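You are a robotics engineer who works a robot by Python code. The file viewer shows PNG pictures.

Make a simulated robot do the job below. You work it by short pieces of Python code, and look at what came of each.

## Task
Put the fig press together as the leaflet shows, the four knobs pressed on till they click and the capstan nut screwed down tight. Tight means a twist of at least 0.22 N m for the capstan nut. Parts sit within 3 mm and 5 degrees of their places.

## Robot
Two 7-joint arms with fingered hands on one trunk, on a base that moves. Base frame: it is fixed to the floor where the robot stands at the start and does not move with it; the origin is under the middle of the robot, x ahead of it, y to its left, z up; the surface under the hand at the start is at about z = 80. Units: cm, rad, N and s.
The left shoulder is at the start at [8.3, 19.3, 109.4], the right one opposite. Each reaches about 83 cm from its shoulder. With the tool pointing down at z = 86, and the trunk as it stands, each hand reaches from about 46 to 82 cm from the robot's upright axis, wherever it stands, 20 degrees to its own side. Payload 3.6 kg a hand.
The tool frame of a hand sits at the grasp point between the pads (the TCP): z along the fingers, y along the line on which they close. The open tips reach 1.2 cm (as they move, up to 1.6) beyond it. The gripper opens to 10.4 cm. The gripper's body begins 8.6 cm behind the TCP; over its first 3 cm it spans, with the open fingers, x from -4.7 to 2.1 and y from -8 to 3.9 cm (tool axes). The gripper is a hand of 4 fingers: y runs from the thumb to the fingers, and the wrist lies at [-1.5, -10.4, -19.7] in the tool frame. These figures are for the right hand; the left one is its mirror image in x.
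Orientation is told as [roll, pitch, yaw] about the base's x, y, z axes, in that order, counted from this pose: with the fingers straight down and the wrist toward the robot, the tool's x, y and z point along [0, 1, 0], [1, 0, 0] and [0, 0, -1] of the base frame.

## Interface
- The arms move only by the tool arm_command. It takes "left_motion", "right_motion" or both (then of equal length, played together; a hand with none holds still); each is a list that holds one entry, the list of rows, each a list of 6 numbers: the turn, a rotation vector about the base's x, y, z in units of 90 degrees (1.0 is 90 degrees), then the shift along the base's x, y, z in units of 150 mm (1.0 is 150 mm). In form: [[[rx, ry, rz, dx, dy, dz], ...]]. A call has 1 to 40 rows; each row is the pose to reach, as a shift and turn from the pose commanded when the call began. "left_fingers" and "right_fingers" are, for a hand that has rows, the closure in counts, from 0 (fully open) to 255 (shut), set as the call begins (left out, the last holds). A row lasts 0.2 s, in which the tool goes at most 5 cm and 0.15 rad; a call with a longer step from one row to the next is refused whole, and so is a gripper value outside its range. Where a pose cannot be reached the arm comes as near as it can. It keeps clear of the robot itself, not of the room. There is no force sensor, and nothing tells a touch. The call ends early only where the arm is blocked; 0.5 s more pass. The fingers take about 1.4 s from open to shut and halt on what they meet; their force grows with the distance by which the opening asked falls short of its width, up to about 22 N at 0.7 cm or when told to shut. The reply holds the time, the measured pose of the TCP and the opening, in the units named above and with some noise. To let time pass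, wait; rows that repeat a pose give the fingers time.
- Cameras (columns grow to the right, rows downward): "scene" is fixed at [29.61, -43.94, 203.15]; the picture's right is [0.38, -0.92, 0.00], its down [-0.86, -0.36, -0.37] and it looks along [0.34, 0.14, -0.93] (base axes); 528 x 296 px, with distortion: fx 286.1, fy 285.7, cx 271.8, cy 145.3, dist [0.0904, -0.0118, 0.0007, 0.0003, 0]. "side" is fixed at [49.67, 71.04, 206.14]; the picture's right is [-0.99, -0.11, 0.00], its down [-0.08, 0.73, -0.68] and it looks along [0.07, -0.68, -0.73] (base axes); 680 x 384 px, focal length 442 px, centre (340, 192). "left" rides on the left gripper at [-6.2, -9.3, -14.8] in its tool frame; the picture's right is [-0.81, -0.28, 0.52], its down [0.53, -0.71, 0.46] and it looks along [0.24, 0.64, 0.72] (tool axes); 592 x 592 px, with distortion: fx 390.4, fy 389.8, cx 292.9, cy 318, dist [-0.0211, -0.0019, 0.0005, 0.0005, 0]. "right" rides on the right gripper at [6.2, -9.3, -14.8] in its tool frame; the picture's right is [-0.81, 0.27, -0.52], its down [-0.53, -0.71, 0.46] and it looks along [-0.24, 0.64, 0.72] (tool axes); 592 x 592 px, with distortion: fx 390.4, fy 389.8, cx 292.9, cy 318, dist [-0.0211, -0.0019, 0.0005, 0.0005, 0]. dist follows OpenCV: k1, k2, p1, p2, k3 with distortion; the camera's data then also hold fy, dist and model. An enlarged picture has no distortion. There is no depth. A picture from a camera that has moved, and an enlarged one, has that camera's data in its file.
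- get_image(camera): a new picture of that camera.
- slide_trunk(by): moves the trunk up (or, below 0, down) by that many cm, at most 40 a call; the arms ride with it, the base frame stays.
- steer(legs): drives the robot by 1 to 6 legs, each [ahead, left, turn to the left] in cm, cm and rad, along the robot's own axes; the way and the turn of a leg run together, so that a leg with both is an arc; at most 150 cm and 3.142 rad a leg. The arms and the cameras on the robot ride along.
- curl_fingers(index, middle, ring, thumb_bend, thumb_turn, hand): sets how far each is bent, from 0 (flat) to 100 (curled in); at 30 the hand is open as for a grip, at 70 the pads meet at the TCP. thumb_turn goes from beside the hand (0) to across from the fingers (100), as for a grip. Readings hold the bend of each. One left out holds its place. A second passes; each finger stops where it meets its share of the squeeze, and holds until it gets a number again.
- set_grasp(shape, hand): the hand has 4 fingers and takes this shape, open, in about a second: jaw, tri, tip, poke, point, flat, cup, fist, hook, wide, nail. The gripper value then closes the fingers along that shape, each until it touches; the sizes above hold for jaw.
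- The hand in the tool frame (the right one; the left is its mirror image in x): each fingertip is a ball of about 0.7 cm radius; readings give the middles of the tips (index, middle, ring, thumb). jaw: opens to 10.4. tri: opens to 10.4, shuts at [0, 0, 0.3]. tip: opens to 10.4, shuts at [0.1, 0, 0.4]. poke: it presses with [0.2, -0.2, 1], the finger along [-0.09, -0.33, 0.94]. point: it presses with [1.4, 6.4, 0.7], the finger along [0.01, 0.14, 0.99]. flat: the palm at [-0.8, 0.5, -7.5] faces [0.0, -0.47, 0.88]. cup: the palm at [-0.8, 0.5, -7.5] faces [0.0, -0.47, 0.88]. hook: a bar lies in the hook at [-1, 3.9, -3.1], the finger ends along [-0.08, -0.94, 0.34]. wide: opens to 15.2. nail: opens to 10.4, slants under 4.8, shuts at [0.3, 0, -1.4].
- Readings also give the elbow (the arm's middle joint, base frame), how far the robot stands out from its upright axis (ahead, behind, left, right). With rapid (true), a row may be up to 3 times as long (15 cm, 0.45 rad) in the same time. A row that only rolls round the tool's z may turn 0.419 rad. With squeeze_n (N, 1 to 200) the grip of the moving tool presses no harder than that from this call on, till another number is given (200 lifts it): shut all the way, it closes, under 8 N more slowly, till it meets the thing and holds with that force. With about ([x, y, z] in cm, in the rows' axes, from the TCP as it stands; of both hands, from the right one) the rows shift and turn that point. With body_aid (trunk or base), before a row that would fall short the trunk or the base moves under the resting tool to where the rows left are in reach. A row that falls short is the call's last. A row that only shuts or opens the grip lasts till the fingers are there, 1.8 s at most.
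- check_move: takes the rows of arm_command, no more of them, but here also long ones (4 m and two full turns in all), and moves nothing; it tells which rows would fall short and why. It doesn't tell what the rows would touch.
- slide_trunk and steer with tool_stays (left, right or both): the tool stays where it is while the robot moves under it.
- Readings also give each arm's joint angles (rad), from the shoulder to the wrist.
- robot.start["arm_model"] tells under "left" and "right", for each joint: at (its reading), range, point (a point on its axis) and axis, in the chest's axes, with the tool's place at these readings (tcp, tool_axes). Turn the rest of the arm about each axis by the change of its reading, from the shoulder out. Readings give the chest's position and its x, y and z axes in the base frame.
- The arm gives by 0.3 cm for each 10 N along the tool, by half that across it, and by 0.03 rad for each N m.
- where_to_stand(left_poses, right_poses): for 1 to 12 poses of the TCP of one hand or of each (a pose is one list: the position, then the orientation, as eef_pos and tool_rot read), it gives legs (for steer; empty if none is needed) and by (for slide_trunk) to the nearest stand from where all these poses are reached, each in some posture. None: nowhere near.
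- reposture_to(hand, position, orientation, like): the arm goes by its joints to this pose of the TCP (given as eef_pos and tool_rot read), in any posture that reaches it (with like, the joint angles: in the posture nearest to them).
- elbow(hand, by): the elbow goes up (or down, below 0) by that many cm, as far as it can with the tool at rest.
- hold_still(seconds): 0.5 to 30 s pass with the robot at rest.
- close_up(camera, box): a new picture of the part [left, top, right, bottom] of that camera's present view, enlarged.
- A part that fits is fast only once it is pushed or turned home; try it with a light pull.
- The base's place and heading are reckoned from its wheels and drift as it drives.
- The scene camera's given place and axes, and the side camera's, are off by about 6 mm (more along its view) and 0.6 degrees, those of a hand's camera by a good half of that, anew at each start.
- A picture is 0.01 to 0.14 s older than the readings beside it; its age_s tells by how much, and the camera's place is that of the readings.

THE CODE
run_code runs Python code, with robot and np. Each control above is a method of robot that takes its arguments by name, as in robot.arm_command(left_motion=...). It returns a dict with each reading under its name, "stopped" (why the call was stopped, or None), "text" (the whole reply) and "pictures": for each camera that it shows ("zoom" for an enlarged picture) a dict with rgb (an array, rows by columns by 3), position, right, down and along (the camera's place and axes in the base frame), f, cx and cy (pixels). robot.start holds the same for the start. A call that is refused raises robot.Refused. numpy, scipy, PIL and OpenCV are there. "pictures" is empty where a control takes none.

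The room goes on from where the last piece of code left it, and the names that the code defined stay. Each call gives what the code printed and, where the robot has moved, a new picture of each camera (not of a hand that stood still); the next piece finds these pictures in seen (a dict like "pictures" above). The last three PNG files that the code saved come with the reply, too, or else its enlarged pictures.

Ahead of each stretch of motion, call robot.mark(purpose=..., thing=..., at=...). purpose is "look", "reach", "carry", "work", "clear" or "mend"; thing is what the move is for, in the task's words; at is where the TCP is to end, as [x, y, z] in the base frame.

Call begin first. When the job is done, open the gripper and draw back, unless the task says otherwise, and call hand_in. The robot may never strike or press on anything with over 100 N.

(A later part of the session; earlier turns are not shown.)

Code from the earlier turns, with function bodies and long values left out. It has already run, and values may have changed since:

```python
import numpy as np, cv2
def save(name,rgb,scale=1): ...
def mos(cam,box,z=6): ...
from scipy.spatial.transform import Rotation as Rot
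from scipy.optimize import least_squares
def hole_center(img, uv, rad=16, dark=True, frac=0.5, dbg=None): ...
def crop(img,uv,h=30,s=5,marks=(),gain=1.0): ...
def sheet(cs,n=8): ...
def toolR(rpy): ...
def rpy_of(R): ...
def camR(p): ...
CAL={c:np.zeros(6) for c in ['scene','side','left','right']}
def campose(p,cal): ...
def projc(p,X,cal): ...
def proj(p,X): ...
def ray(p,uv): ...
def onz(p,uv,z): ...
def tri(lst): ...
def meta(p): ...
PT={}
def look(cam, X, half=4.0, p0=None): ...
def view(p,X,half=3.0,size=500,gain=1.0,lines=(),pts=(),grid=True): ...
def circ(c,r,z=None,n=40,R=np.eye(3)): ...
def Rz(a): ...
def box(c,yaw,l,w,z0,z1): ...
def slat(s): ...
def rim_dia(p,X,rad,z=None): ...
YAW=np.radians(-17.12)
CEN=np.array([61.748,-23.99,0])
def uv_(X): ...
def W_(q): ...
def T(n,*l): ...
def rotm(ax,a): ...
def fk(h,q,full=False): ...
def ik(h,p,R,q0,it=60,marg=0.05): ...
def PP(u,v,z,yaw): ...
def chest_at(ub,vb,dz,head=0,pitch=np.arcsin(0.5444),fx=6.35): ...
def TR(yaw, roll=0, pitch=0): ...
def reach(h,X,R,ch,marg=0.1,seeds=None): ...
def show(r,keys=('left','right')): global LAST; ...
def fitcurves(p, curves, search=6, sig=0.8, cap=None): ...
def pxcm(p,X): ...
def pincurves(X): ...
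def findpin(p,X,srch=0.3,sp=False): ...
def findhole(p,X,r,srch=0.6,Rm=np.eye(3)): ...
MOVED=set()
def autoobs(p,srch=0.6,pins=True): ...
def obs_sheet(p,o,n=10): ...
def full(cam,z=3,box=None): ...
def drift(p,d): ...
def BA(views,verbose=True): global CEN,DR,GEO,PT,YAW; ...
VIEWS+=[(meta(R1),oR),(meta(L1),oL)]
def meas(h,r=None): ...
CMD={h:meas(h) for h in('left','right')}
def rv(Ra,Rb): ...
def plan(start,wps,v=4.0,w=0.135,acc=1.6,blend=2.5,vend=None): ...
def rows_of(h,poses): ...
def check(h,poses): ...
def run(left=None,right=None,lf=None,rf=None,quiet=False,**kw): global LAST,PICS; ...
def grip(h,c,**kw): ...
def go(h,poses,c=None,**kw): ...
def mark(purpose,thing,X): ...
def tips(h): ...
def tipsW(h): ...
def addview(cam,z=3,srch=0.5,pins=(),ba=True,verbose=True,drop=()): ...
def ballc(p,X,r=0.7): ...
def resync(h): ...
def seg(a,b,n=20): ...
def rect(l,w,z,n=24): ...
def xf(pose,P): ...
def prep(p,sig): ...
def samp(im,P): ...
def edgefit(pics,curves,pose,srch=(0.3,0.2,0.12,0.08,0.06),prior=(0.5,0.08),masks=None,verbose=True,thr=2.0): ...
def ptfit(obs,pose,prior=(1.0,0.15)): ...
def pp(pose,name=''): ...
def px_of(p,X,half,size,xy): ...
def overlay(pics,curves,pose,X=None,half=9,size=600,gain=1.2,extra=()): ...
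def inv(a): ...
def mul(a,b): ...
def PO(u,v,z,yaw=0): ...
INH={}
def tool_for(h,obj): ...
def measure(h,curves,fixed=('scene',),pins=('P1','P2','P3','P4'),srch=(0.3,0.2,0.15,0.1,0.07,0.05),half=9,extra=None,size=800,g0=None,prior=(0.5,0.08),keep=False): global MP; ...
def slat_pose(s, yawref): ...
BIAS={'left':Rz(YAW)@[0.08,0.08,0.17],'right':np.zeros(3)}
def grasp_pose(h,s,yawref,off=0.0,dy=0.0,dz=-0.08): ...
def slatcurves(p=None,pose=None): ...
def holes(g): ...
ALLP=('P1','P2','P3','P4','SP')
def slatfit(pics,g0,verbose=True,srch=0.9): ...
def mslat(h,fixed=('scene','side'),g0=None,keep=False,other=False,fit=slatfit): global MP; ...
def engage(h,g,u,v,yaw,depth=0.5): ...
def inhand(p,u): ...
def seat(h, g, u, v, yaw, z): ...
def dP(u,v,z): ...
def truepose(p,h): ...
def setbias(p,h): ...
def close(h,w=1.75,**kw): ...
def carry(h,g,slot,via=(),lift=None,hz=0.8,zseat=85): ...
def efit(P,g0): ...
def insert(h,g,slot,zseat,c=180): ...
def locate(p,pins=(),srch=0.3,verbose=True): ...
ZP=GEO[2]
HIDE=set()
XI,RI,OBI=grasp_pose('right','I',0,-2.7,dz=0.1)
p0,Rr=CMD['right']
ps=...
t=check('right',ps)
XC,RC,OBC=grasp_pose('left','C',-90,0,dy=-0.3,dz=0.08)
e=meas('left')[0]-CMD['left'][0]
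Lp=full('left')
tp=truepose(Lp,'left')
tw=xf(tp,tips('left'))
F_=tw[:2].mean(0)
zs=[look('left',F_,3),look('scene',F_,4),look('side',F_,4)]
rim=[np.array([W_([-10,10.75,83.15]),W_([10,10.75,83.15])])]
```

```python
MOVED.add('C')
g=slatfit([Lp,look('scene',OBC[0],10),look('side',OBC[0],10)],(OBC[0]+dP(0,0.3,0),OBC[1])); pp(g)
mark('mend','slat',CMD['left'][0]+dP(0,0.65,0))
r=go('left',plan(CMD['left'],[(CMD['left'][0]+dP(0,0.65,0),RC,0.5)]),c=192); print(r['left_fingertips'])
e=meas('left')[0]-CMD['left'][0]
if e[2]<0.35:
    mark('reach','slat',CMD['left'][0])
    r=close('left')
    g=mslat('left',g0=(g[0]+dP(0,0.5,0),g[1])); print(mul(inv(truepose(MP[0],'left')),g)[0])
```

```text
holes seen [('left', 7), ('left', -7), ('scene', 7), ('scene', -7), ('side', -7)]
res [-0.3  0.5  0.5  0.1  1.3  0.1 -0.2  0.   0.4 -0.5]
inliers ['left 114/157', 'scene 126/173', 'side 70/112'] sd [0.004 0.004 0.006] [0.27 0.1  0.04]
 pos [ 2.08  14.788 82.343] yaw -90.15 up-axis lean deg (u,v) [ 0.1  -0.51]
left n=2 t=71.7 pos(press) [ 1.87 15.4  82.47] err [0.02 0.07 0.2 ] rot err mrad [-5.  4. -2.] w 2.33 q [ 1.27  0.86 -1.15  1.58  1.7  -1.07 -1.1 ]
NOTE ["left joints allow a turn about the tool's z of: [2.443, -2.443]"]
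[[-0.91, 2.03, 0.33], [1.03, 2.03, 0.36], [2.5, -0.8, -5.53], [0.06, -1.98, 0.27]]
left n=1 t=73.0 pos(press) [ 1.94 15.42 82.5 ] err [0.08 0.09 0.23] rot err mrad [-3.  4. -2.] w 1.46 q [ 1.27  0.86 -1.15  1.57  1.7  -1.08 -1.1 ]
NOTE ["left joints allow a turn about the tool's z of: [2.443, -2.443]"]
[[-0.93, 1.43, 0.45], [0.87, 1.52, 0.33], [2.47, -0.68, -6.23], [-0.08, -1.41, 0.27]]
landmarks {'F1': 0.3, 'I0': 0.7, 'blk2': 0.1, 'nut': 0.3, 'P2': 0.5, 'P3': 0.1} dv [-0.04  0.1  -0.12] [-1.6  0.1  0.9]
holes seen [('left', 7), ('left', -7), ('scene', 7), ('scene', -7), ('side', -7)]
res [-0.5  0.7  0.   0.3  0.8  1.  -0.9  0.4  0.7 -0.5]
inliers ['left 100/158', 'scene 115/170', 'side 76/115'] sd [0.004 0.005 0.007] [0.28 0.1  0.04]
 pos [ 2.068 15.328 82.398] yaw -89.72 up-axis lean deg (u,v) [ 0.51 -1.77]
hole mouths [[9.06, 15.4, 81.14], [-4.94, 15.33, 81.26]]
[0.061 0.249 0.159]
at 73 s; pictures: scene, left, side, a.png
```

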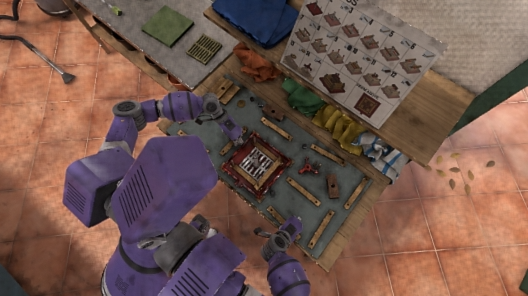

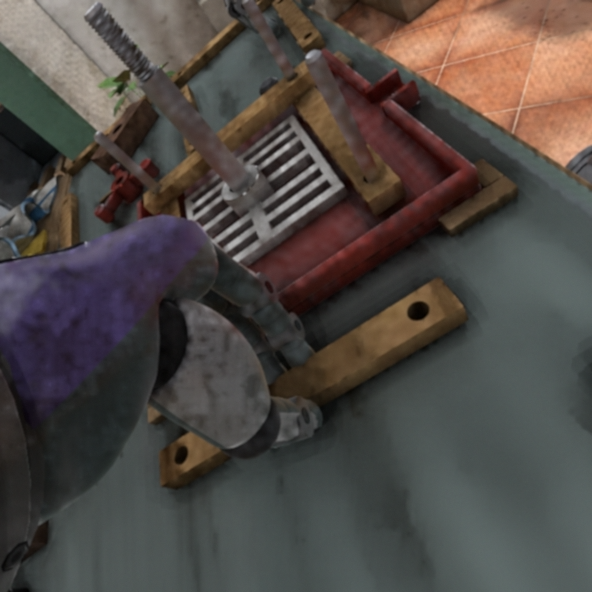

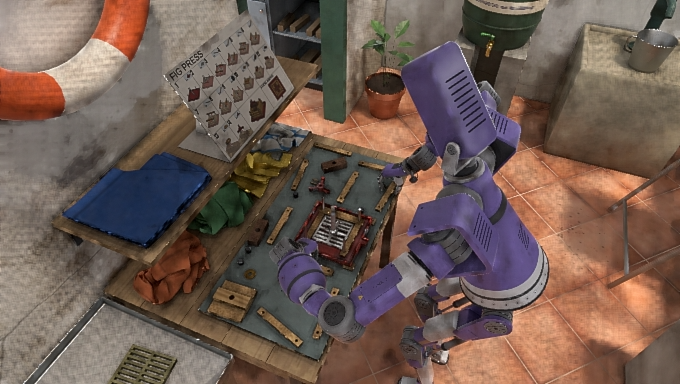

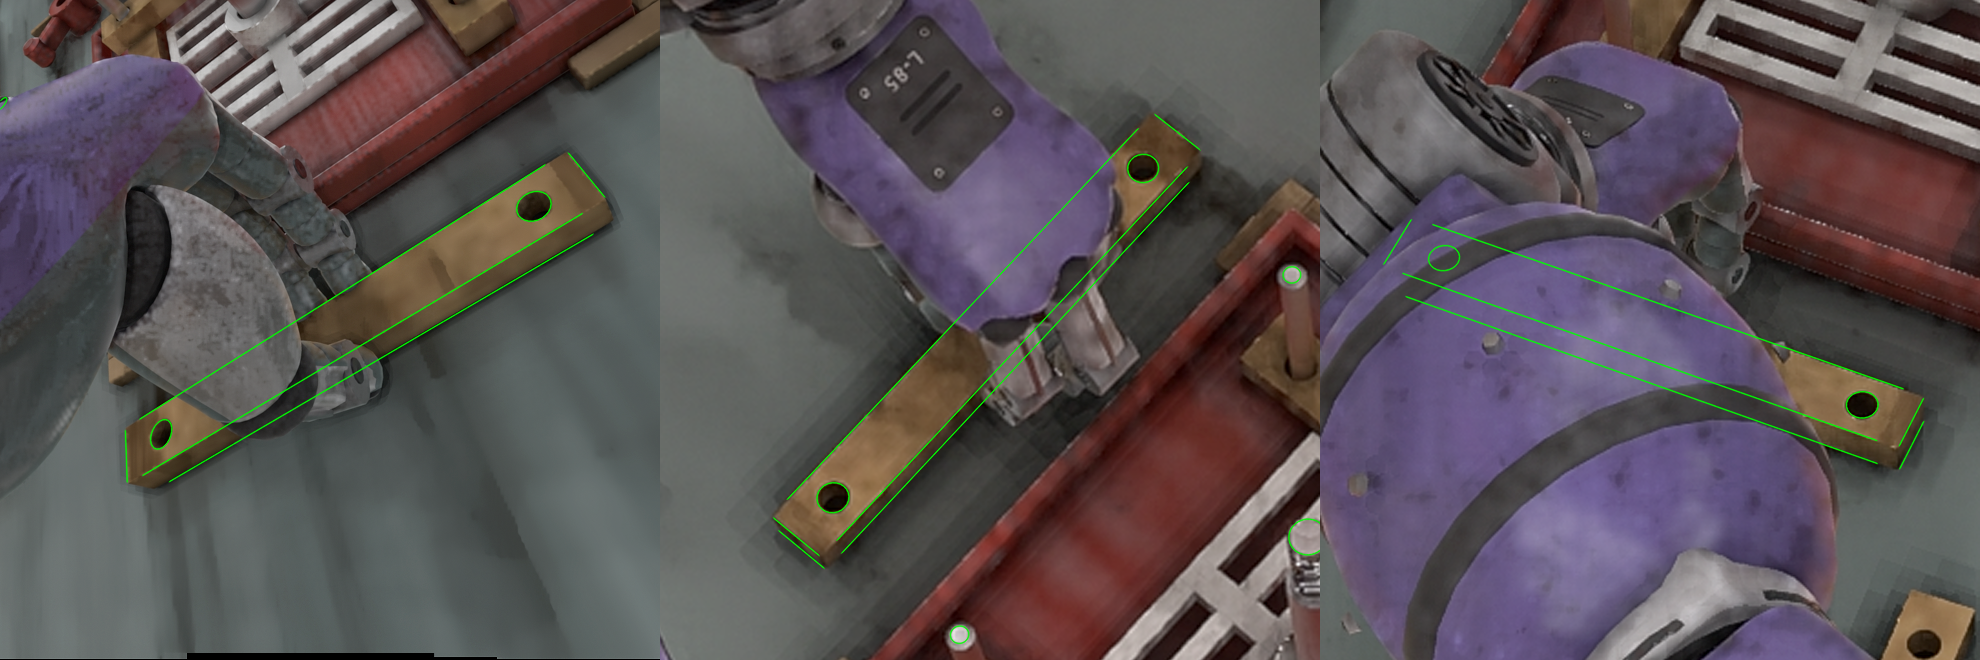

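```python
HIDE={'P1','P3'}
r=carry('left',g,(0,7,-90),zseat=84.5)
g2=mslat('left',keep=True)
H=holes(g2); print(H)
if np.abs(H[:,1]-7).max()<0.8:
    g2,ok=insert('left',g2,(0,7,-90),84.55); print(ok)
```

```text
[2.1, 15.3, 83.6] [2.1, 15.3, 86.2] [2.0, 15.0, 89.6] [1.6, 13.3, 92.5] [0.8, 10.1, 93.1] [0.2, 7.6, 93.1] [-0.0, 7.0, 92.4]
left n=7 t=74.8 pos(press) [-0.28  6.97 92.61] err [-0.07 -0.02  0.3 ] rot err mrad [-0.  5. -4.] w 1.45 q [ 1.43  0.8  -1.14  1.86  1.62 -1.14 -0.7 ]
NOTE ["left joints allow a turn about the tool's z of: [2.618, -2.967]"]
[[-0.93, 1.43, 0.45], [0.87, 1.52, 0.33], [2.54, -0.5, -6.63], [-0.08, -1.41, 0.27]]
landmarks {'G1': 0.0, 'I0': 0.1, 'I1': 0.3, 'J0': 0.1, 'L1': 0.1, 'P4': 0.2} dv [0.04 0.07 0.04] [-0.7  2.   1.2]
holes seen [('left', 7), ('left', -7), ('scene', 7), ('scene', -7), ('side', -7)]
res [-0.2  0.5 -0.  -0.2  0.9  0.2 -0.3  0.   0.5  0.3]
inliers ['left 81/152', 'scene 124/171', 'side 86/138'] sd [0.004 0.004 0.006] [0.29 0.11 0.04]
 pos [-0.058  6.969 92.456] yaw -90.15 up-axis lean deg (u,v) [-0.09 -0.55]
hole mouths [[6.94, 6.96, 91.27], [-7.06, 7.0, 91.25]]
[[ 6.944  6.962 91.267]
 [-7.056  6.999 91.245]]
left n=3 t=75.8 pos(press) [-0.17  7.04 91.12] err [-0.01  0.01  0.17] rot err mrad [-1.  5.  2.] w 1.45 q [ 1.4   0.8  -1.15  1.84  1.61 -1.11 -0.73]
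NOTE ["left joints allow a turn about the tool's z of: [2.618, -3.142]"]
landmarks {'G1': 0.3, 'I0': 0.2, 'I1': 0.4, 'J0': 0.1, 'L1': 0.3, 'P4': 0.1} dv [ 0.01  0.06 -0.07] [-0.5  0.  -0.7]
holes seen [('left', 7), ('left', -7), ('scene', 7), ('scene', -7), ('side', -7)]
res [-0.7  1.2  0.6 -0.   1.9  0.9 -0.2 -0.   0.7 -0.4]
inliers ['left 68/153', 'scene 122/172', 'side 83/146'] sd [0.005 0.005 0.007] [0.3  0.11 0.04]
 pos [ 0.044  7.008 91.057] yaw -89.62 up-axis lean deg (u,v) [-0.1   0.03]
hole mouths [[7.05, 7.05, 89.87], [-6.95, 6.96, 89.84]]
left n=5 t=77.2 pos(press) [-0.21  7.2  84.71] err [-0.01  0.18  0.26] rot err mrad [-3.  3. -1.] w 1.45 q [ 1.29  0.76 -1.18  1.73  1.57 -1.02 -0.85]
NOTE ["left joints allow a turn about the tool's z of: [2.618, -2.269]"]
landmarks {'G0': 0.0, 'G1': 0.2, 'I0': 0.1, 'I1': 0.1, 'J0': 0.1, 'J1': 0.2, 'L1': 0.3, 'P4': 0.2} dv [0.06 0.11 0.02] [ 0.3 -0.3  0.5]
inliers ['left 86/144', 'scene 111/167', 'side 74/133'] sd [0.005 0.005 0.007] [0.28 0.1  0.04]
 pos [ 0.016  7.062 84.561] yaw -90.12 up-axis lean deg (u,v) [-0.02  1.45]
hole mouths [[7.02, 7.02, 83.36], [-6.98, 7.05, 83.36]]
left n=1 t=78.6 pos(press) [-0.18  7.16 84.72] err [0.02 0.14 0.27] rot err mrad [-3.  3. -1.] w 2.95 q [ 1.29  0.76 -1.18  1.73  1.57 -1.03 -0.85]
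NOTE ["left joints allow a turn about the tool's z of: [2.618, -2.269]"]
True
at 79 s; pictures: scene, left, side, a.png
```

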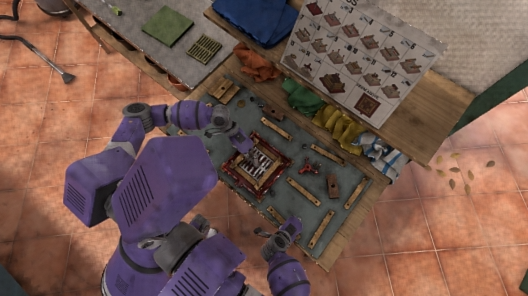

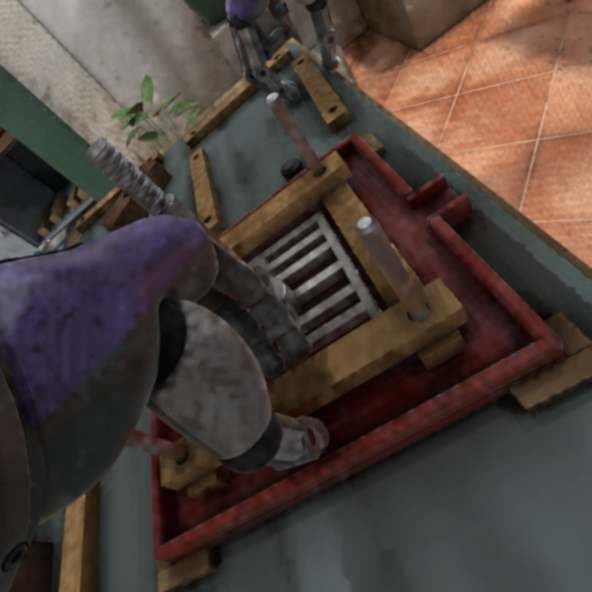

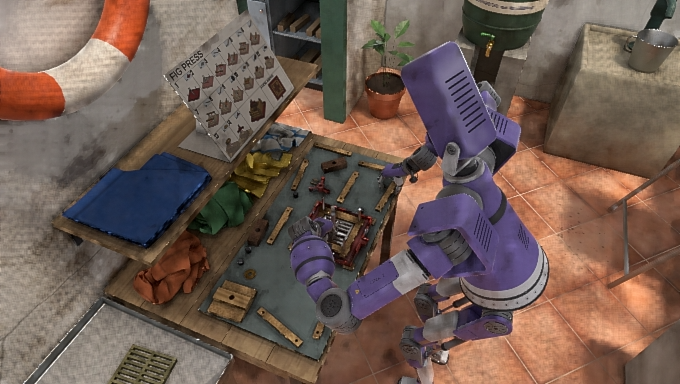

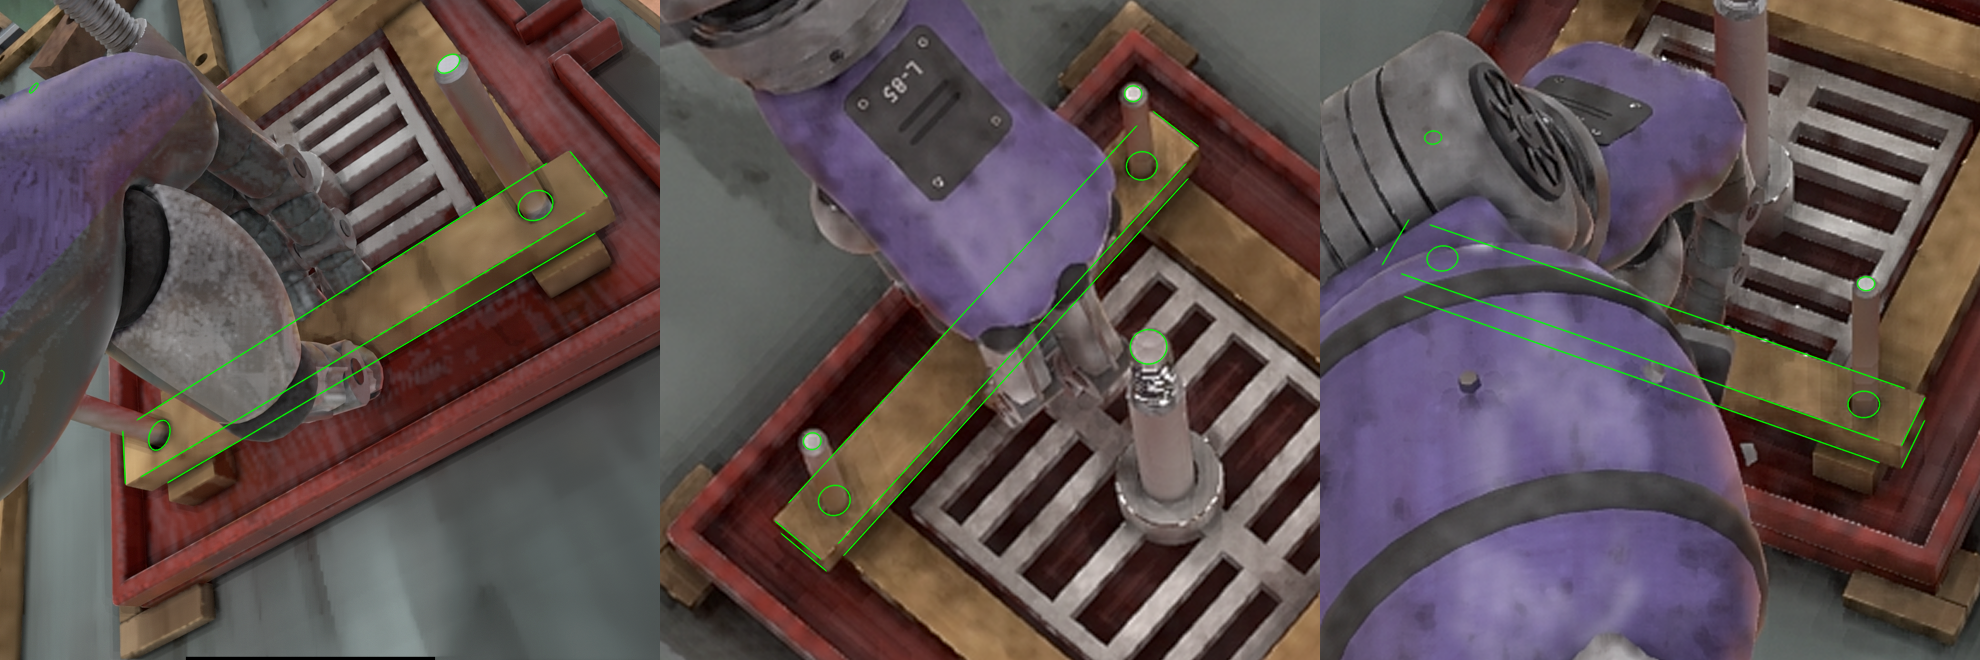

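```python
HIDE=set()
BIAS['left']=Rz(YAW)@[0.07,0.1,0.2]
XA,RA,OBA=grasp_pose('left','A',-90,0,dz=0.1)
p0,Rr=CMD['left']
ps=plan(CMD['left'],[(p0+[0,0,4.5],Rr,2.5,1.8),(XA+[0,0,6.5],RA,None,4),(XA,RA,1.5)],v=3.8)
print(' '.join(str(uv_(p).round(1).tolist()) for p,R in ps))
t=check('left',ps); assert t.startswith('every'),t
mark('reach','slat',XA)
r=go('left',ps,c=176)
Rp=full('right'); o=locate(Rp,ALLP); setbias(Rp,'right'); print(mul(inv(truepose(Rp,'right')),OBI)[0])
mark('reach','slat',XI)
r=close('right'); MOVED.add('I')
g=mslat('right',g0=OBI); print(mul(inv(truepose(MP[0],'right')),g)[0])
```

```text
[-0.2, 7.0, 85.7] [-0.2, 7.2, 88.1] [-0.1, 10.0, 88.9] [0.0, 13.8, 88.9] [0.1, 17.5, 88.9] [0.2, 21.3, 88.9] [0.3, 25.1, 88.8] [0.5, 28.9, 88.8] [0.6, 32.7, 88.8] [0.7, 36.1, 88.6] [0.7, 37.7, 87.7] [0.8, 38.4, 86.3] [0.8, 38.5, 84.8] [0.8, 38.5, 83.4] [0.8, 38.5, 82.2]
left n=15 t=82.0 pos(press) [ 0.87 38.39 82.42] err [ 0.12 -0.08  0.18] rot err mrad [-2.  2. -5.] w 3.05 q [ 1.31  0.96 -1.05  0.96  1.9  -1.58 -2.01]
NOTE ["left joints allow a turn about the tool's z of: [1.222, -1.222]"]
landmarks {'F0': 0.4, 'F1': 0.1, 'G0': 0.1, 'G1': 0.1, 'I0': 0.1, 'J1': 0.3, 'L0': 0.2, 'blk2': 0.1, 'nut': 0.4} dv [-0.04 -0.06 -0.02] [1.5 1.3 1.5]
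bias right [ 0.14 -0.01 -0.09] [ 0. -0.  2.]
[ 2.696 -0.105  0.041]
right n=1 t=83.3 pos(press) [-11.88 -27.21  82.49] err [ 0.05 -0.03  0.02] rot err mrad [-0. -0.  3.] w 1.31 q [ 0.75  1.45 -1.19  2.43  0.07 -1.03  1.56]
NOTE ["right joints allow a turn about the tool's z of: [1.571, -0.698]"]
[[0.9, 1.25, 0.48], [-0.88, 1.25, 0.45], [-2.52, -0.72, -5.63], [0.04, -1.79, 0.26]]
landmarks {'F0': 0.5, 'F1': 0.4, 'G0': 0.1, 'G1': 0.1, 'J1': 0.3, 'L0': 0.4, 'blk2': 0.3, 'nut': 0.7} dv [-0.05 -0.07 -0.02] [1.5 1.2 1.4]
holes seen [('right', 7), ('scene', 7), ('side', 7)]
res [-0.3  0.   0.4  0.4 -0.5 -0.3]
inliers ['right 74/126', 'scene 93/151', 'side 144/175'] sd [0.005 0.005 0.01 ] [0.14 0.3  0.05]
 pos [-11.909 -24.475  82.348] yaw -3.32 up-axis lean deg (u,v) [-0.23 -0.02]
hole mouths [[-11.5, -17.49, 81.15], [-12.31, -31.46, 81.14]]
[ 2.634 -0.321  0.183]
at 83 s; pictures: scene, right, left, side, a.png
```

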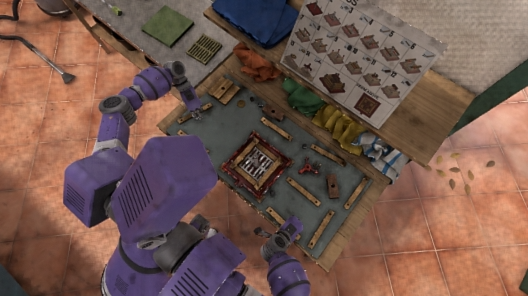

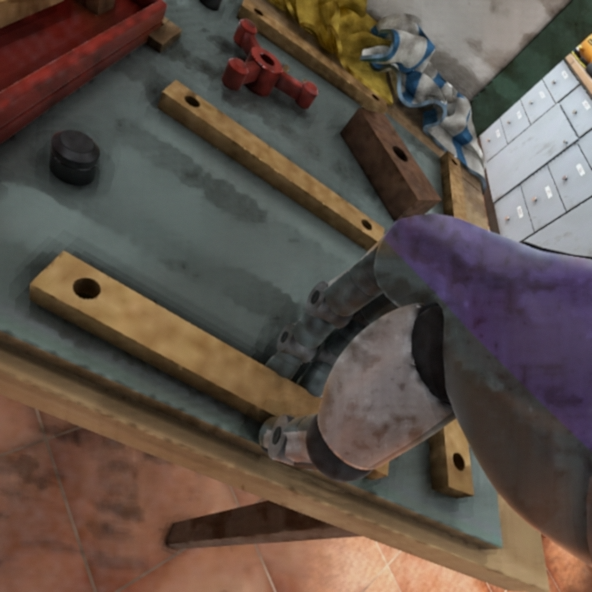

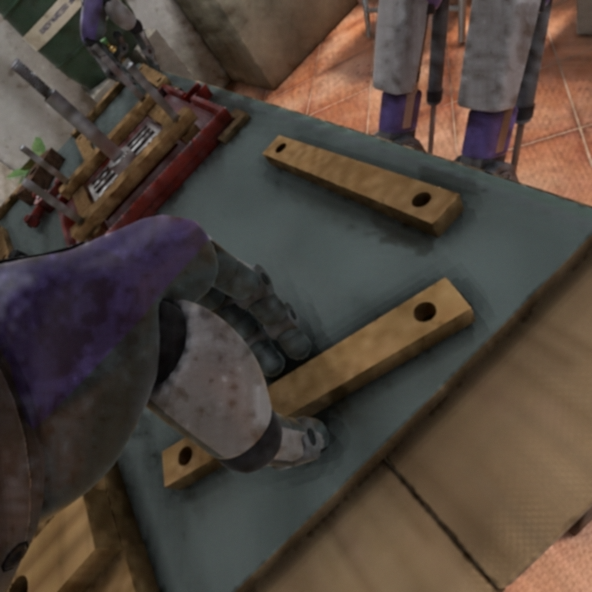

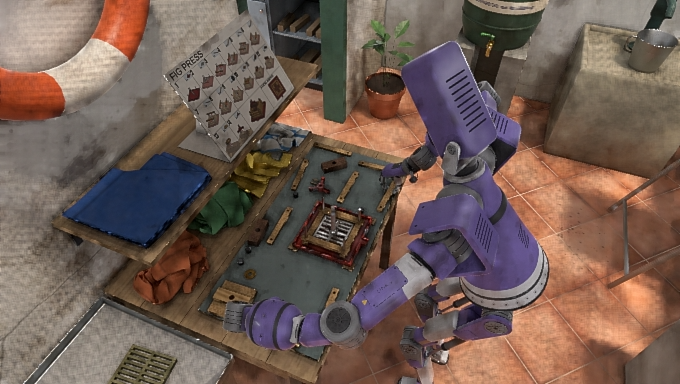

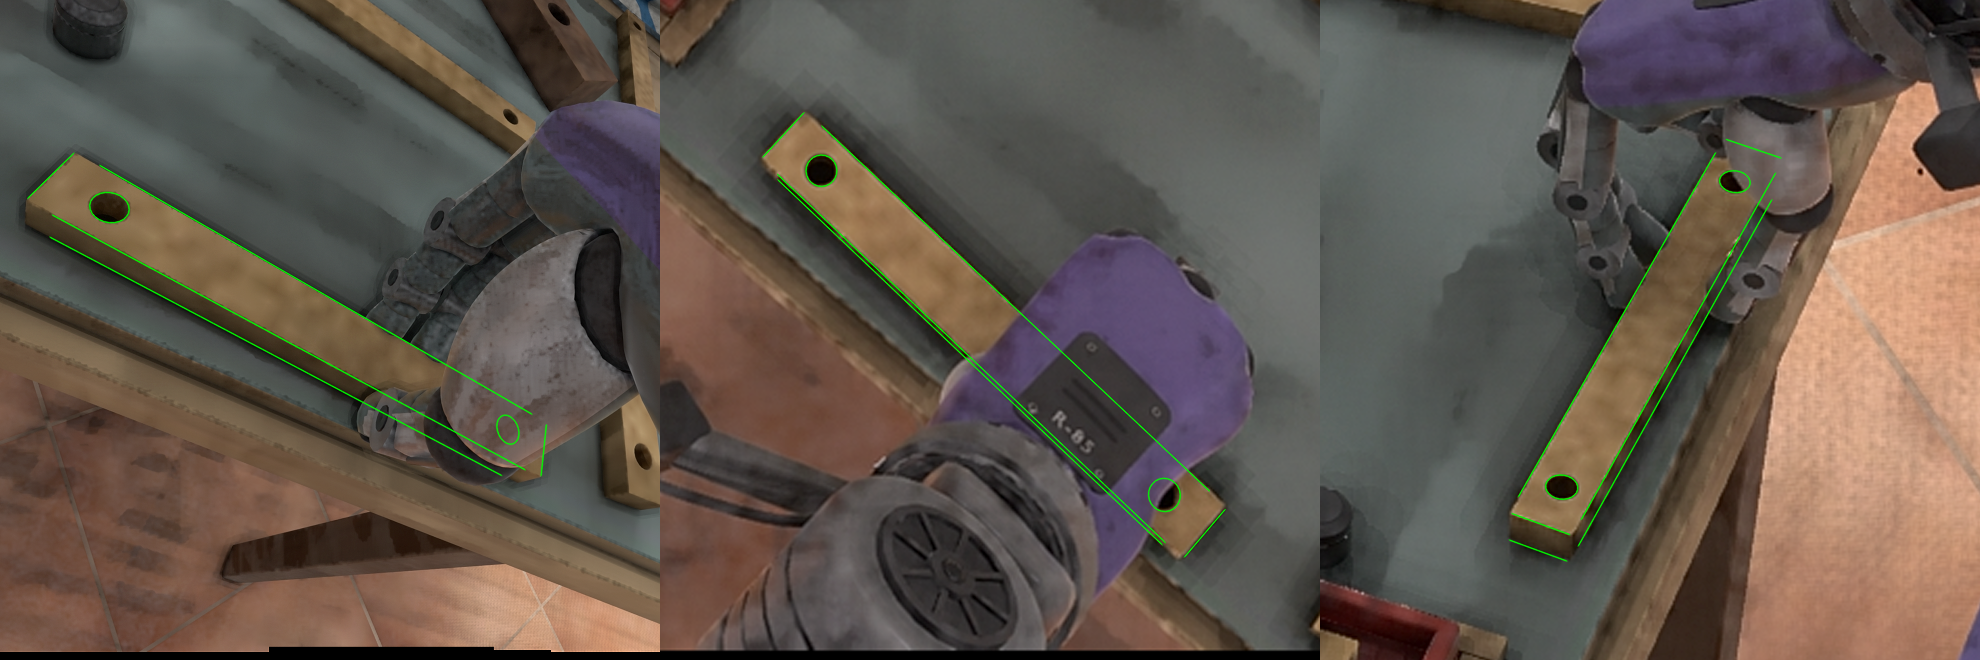

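```python
HIDE={'P1','P2'}
p0,Rr=CMD['right']
r=carry('right',g,(7,0,0),lift=(p0+dP(0.3,0,2.0),Rr,None,1.0),via=[(W_([-2,-26.5,91.5]),TR(-4),None,5),(W_([7.3,-16,93.4]),TR(-2),None,6)],zseat=85.7)
if r is not None:
    g2=mslat('right',keep=True)
    H=holes(g2)
    if np.abs(H[:,0]-7).max()<0.8:
        g2,ok=insert('right',g2,(7,0,0),85.78); print(ok)
```

```text
[-11.7, -24.5, 83.6] [-9.9, -24.4, 85.6] [-7.0, -24.1, 87.8] [-4.0, -23.7, 89.8] [-1.1, -22.3, 91.3] [1.4, -19.8, 92.1] [3.8, -17.1, 92.6] [5.7, -14.1, 93.0] [6.8, -10.7, 93.2] [7.1, -7.0, 93.2] [7.0, -3.4, 93.2] [7.0, -0.7, 93.1] [7.0, -0.0, 92.4]
right n=13 t=86.4 pos(press) [ 7.2  -2.75 92.36] err [ 0.07 -0.05 -0.21] rot err mrad [ 1. -3. -3.] w 1.05 q [ 1.41  0.45 -1.19  1.92  0.48 -1.64  1.24]
NOTE ["right joints allow a turn about the tool's z of: [1.92, -3.665]"]
[[0.85, 1.09, 0.4], [-0.71, 1.14, 0.4], [-2.44, -0.41, -6.44], [-0.01, -1.83, 0.38]]
landmarks {'E0': 0.2, 'E1': 0.6, 'G0': 0.8, 'L1': 0.6, 'blk1': 0.2, 'SP': 0.5} dv [-0.06 -0.04  0.09] [ 0.4  3.8 -0.3]
holes seen [('right', 7), ('scene', 7), ('scene', -7), ('side', 7)]
res [ 0.4 -0.2 -0.2 -0.5  0.  -0.   0.7  0.6]
inliers ['right 75/139', 'scene 121/175', 'side 114/171'] sd [0.005 0.005 0.01 ] [0.11 0.28 0.05]
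 pos [ 6.859  0.084 92.29 ] yaw 0.50 up-axis lean deg (u,v) [ 2.08 -0.03]
hole mouths [[6.76, 7.08, 91.1], [6.88, -6.92, 91.09]]
right n=4 t=87.6 pos(press) [ 7.33 -2.74 91.39] err [0.09 0.04 0.01] rot err mrad [-1.  5. -2.] w 1.05 q [ 1.39  0.45 -1.21  1.92  0.43 -1.61  1.26]
NOTE ["right joints allow a turn about the tool's z of: [1.92, -3.84]"]
landmarks {'E0': 0.3, 'E1': 0.6, 'G0': 0.7, 'L1': 0.6, 'blk1': 0.3, 'SP': 0.5} dv [-0.12  0.08 -0.03] [ 2.   2.9 -0.2]
holes seen [('right', 7), ('scene', 7), ('scene', -7), ('side', 7)]
res [-0.4  0.6  0.2 -0.8  0.1  0.  -0.3 -0.5]
inliers ['right 82/140', 'scene 132/177', 'side 123/167'] sd [0.006 0.005 0.01 ] [0.12 0.26 0.05]
 pos [ 7.107 -0.117 91.433] yaw -1.92 up-axis lean deg (u,v) [ 0.31 -1.66]
hole mouths [[7.34, 6.91, 90.43], [6.86, -7.07, 90.03]]
NOT ENGAGED [0.349 0.154]
False
at 88 s; pictures: scene, right, side, a.png
```

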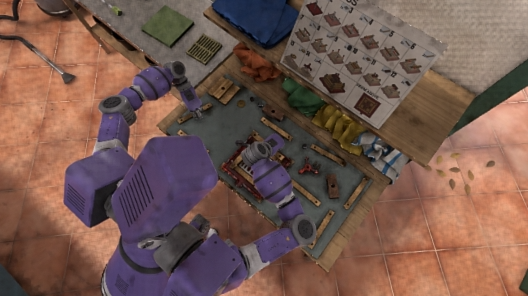

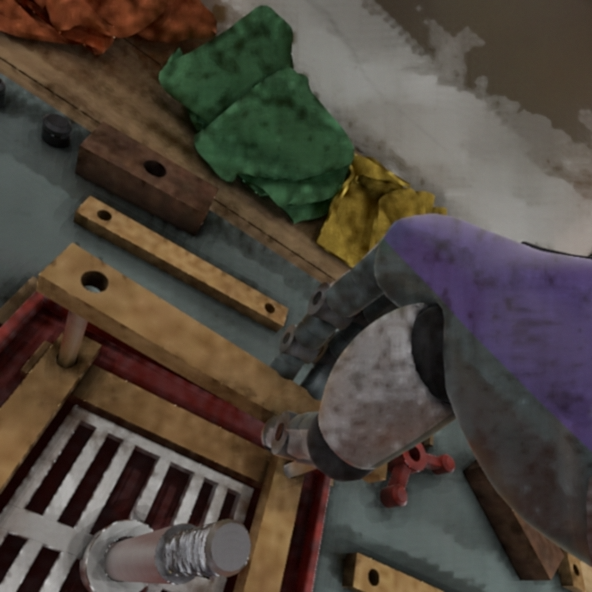

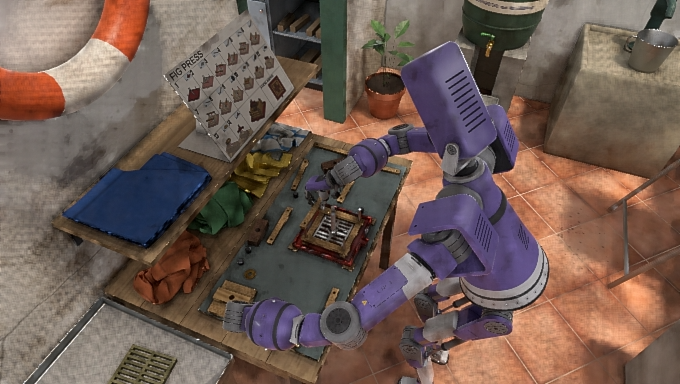

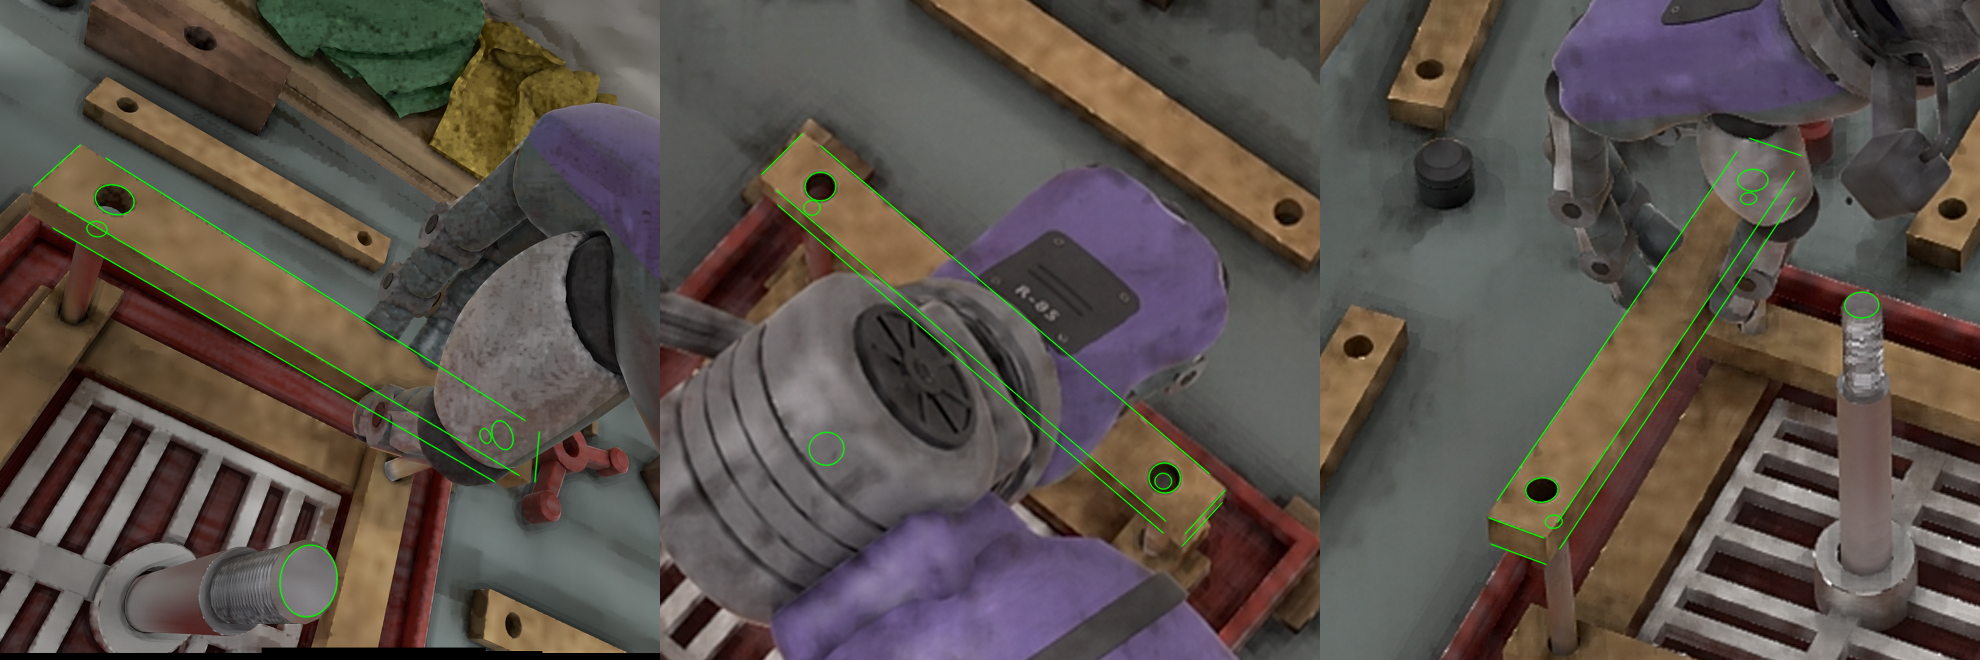

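```python
h='right'; INH[h]=mul(inv(CMD[h]),g2)
def tilt(pose,du=0,dv=0): return (pose[0],Rz(YAW)@Rot.from_rotvec(np.radians([-dv,du,0])).as_matrix()@Rz(-YAW)@pose[1])
mark('mend','slat',tool_for(h,PO(7,0,ZP+0.65))[0])
a=(g2[0]+[0,0,0.15],g2[1])
b=tilt(PO(6.97,0,g2[0][2]+0.17,0.1),dv=-1.66)
c=tilt(PO(6.97,0,ZP+0.7,0.1),dv=-0.9)
ps=[tool_for(h,a),tool_for(h,b)]+plan(tool_for(h,b),[tool_for(h,c)+(0.4,)])
r=go(h,ps); print(r['right_fingertips'])
g2=mslat(h)
```

```text
right n=4 t=88.6 pos(press) [ 7.17 -2.68 91.16] err [-0.03 -0.02  0.03] rot err mrad [1. 2. 4.] w 1.05 q [ 1.39  0.46 -1.22  1.92  0.42 -1.59  1.23]
NOTE ["right joints allow a turn about the tool's z of: [1.92, -3.84]"]
[[0.8, 1.15, 0.45], [-1.04, 1.24, 0.47], [-2.44, -0.41, -6.44], [-0.12, -1.68, 0.32]]
landmarks {'E0': 0.2, 'E1': 0.4, 'blk1': 0.2, 'SP': 0.2} dv [-0.12 -0.   -0.04] [0.  2.6 1.2]
holes seen [('right', 7), ('scene', 7), ('scene', -7), ('side', 7)]
res [ 0.3  0.1 -0.3 -1.   0.1  0.1  0.6  0.4]
inliers ['right 85/136', 'scene 121/175', 'side 104/163'] sd [0.006 0.005 0.009] [0.12 0.28 0.05]
 pos [ 6.987 -0.048 90.928] yaw -0.18 up-axis lean deg (u,v) [-0.74  0.92]
hole mouths [[7.03, 6.93, 89.62], [6.98, -7.07, 89.84]]
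at 89 s; pictures: scene, side, a.png
```

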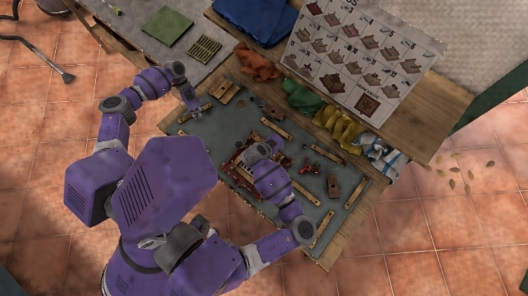

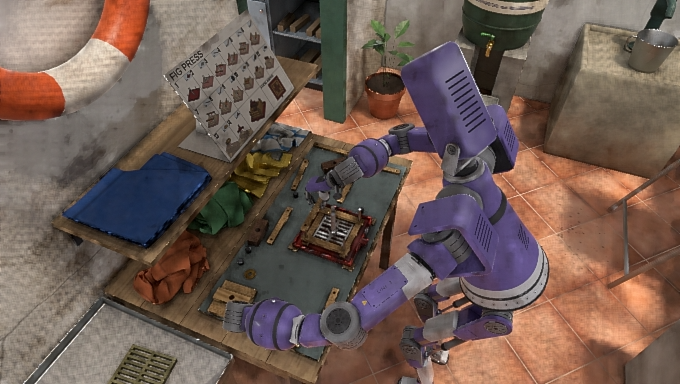

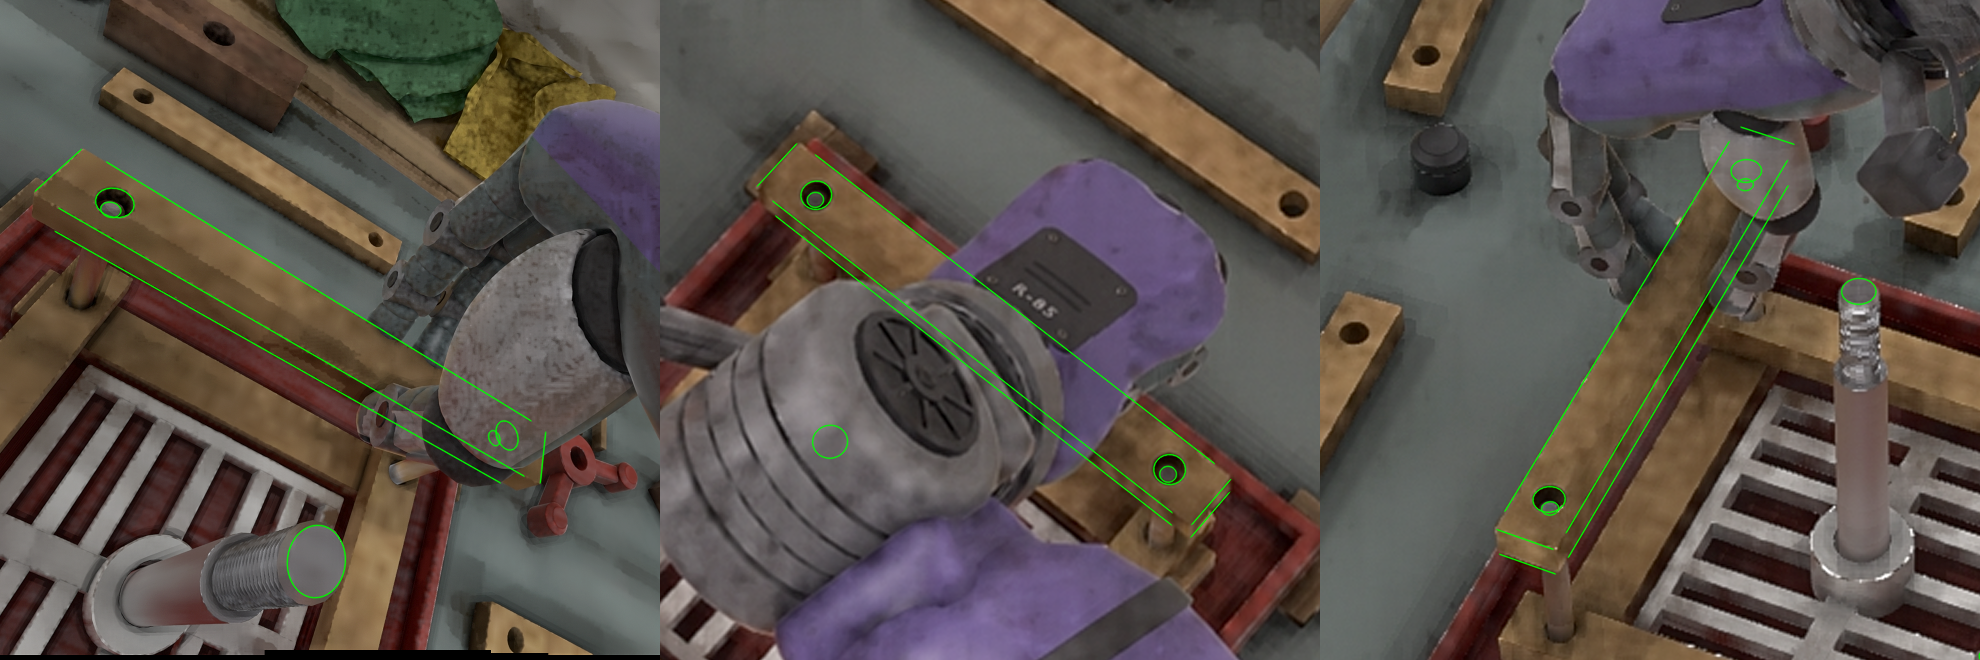

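```python
mark('carry','slat',tool_for(h,PO(7,0,85.78))[0])
seat(h,g2,7,0,0,85.78)
g=mslat(h,fit=efit)
assert abs(g[0][2]-85.78)<0.3
mark('clear','slat',CMD[h][0]+[0,0,7])
grip(h,178); HIDE=set()
BIAS['right']=Rz(YAW)@[0.05,0.0,-0.05]
def fetch(h,s,yawref,off=0,dy=0,via=(),up=92.6,c=178,top=6.5):
    X,R,OB=grasp_pose(h,s,yawref,off,dy,dz=0.1); p0,Rr=CMD[h]
    ps=plan(CMD[h],[(np.r_[p0[:2],up],Rr,3.0,1.5)]+list(via)+[(X+[0,0,top],R,None,4),(X,R,1.5)],v=3.8)
    print(' '.join(str(uv_(p).round(1).tolist()) for p,R_ in ps))
    t=check(h,ps); assert t.startswith('every'),t
    mark('reach','slat',X); go(h,ps,c=c)
    return OB
def take(h,s,OB):
    e=meas(h)[0]-CMD[h][0]-BIAS[h]
    assert e[2]<0.25,e
    mark('reach','slat',CMD[h][0]); close(h); MOVED.add(s)
    g=mslat(h,g0=OB); q=mul(inv(truepose(MP[0],h)),g)[0]; print('in hand',q)
    assert q[2]<0.42
    return g
OB=fetch('right','G',0,top=10)
g=take('right','G',OB)
```

```text
right n=4 t=89.8 pos(press) [ 7.12 -2.52 86.  ] err [-0.1   0.09  0.06] rot err mrad [-3.  1. -4.] w 1.03 q [ 1.31  0.46 -1.27  1.84  0.34 -1.46  1.25]
NOTE ["right joints allow a turn about the tool's z of: [0.873, -2.967]"]
landmarks {'E0': 0.3, 'E1': 0.4, 'blk1': 0.3, 'SP': 0.1} dv [-0.09 -0.03  0.03] [0.7 1.3 0.7]
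inliers ['right 84/134', 'scene 101/172', 'side 96/159'] sd [0.006 0.006 0.01 ] [0.12 0.28 0.06]
 pos [ 6.942  0.093 85.694] yaw 0.14 up-axis lean deg (u,v) [-1.04 -0.22]
hole mouths [[6.95, 7.1, 84.52], [6.98, -6.9, 84.47]]
right n=1 t=91.1 pos(press) [ 7.05 -2.55 85.74] err [-0.17  0.06 -0.2 ] rot err mrad [-1.  1. -2.] w 3.09 q [ 1.31  0.46 -1.27  1.84  0.34 -1.46  1.25]
NOTE ["right joints allow a turn about the tool's z of: [0.873, -2.967]"]
[7.2, -2.6, 87.2] [7.2, -2.6, 89.9] [7.1, -3.5, 92.5] [6.4, -7.1, 92.6] [5.7, -10.8, 92.6] [5.1, -14.5, 92.5] [4.4, -18.2, 92.5] [3.9, -21.1, 92.0] [3.7, -22.3, 90.9] [3.6, -22.7, 89.5] [3.6, -22.8, 88.0] [3.6, -22.8, 86.6] [3.6, -22.8, 85.1] [3.6, -22.8, 83.6] [3.6, -22.8, 82.5]
right n=15 t=94.5 pos(press) [  3.57 -22.6   82.44] err [-0.02  0.21 -0.05] rot err mrad [-1.  1.  4.] w 3.12 q [ 1.1   1.04 -1.15  2.    0.46 -1.06  1.12]
NOTE ["right joints allow a turn about the tool's z of: [2.094, -3.665]"]
right n=1 t=96.0 pos(press) [  3.58 -22.64  82.44] err [-0.01  0.17 -0.05] rot err mrad [-1.  1.  4.] w 1.2 q [ 1.1   1.04 -1.15  2.    0.45 -1.06  1.12]
NOTE ["right joints allow a turn about the tool's z of: [2.094, -3.665]"]
[[0.88, 1.31, 0.36], [-0.9, 1.27, 0.45], [-2.54, -0.65, -6.17], [-0.08, -1.59, 0.27]]
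code6:27: RuntimeWarning: invalid value encountered in divide
  q=(pts-[ex,ey])@Rm.T; res=(np.hypot(q[:,0]/(a/2),q[:,1]/(b/2))-1)*(a+b)/4
landmarks {'E1': 0.6, 'F0': 0.5, 'J0': 0.2, 'nut': 0.3} dv [0.09 0.09 0.07] [ 0.1  0.9 -0.7]
holes seen [('right', 7), ('right', -7), ('scene', 7), ('scene', -7), ('side', 7)]
res [ 0.1  0.1 -0.   0.2 -0.2 -0.2  0.1 -0.4 -0.1 -0.1]
inliers ['right 103/158', 'scene 136/173', 'side 102/165'] sd [0.005 0.005 0.009] [0.1  0.27 0.04]
 pos [  3.519 -22.847  82.357] yaw 0.91 up-axis lean deg (u,v) [ 1.98 -0.16]
hole mouths [[3.37, -15.84, 81.18], [3.59, -29.84, 81.13]]
in hand [-0.065 -0.068  0.048]
at 96 s; pictures: scene, right, side, a.png
```

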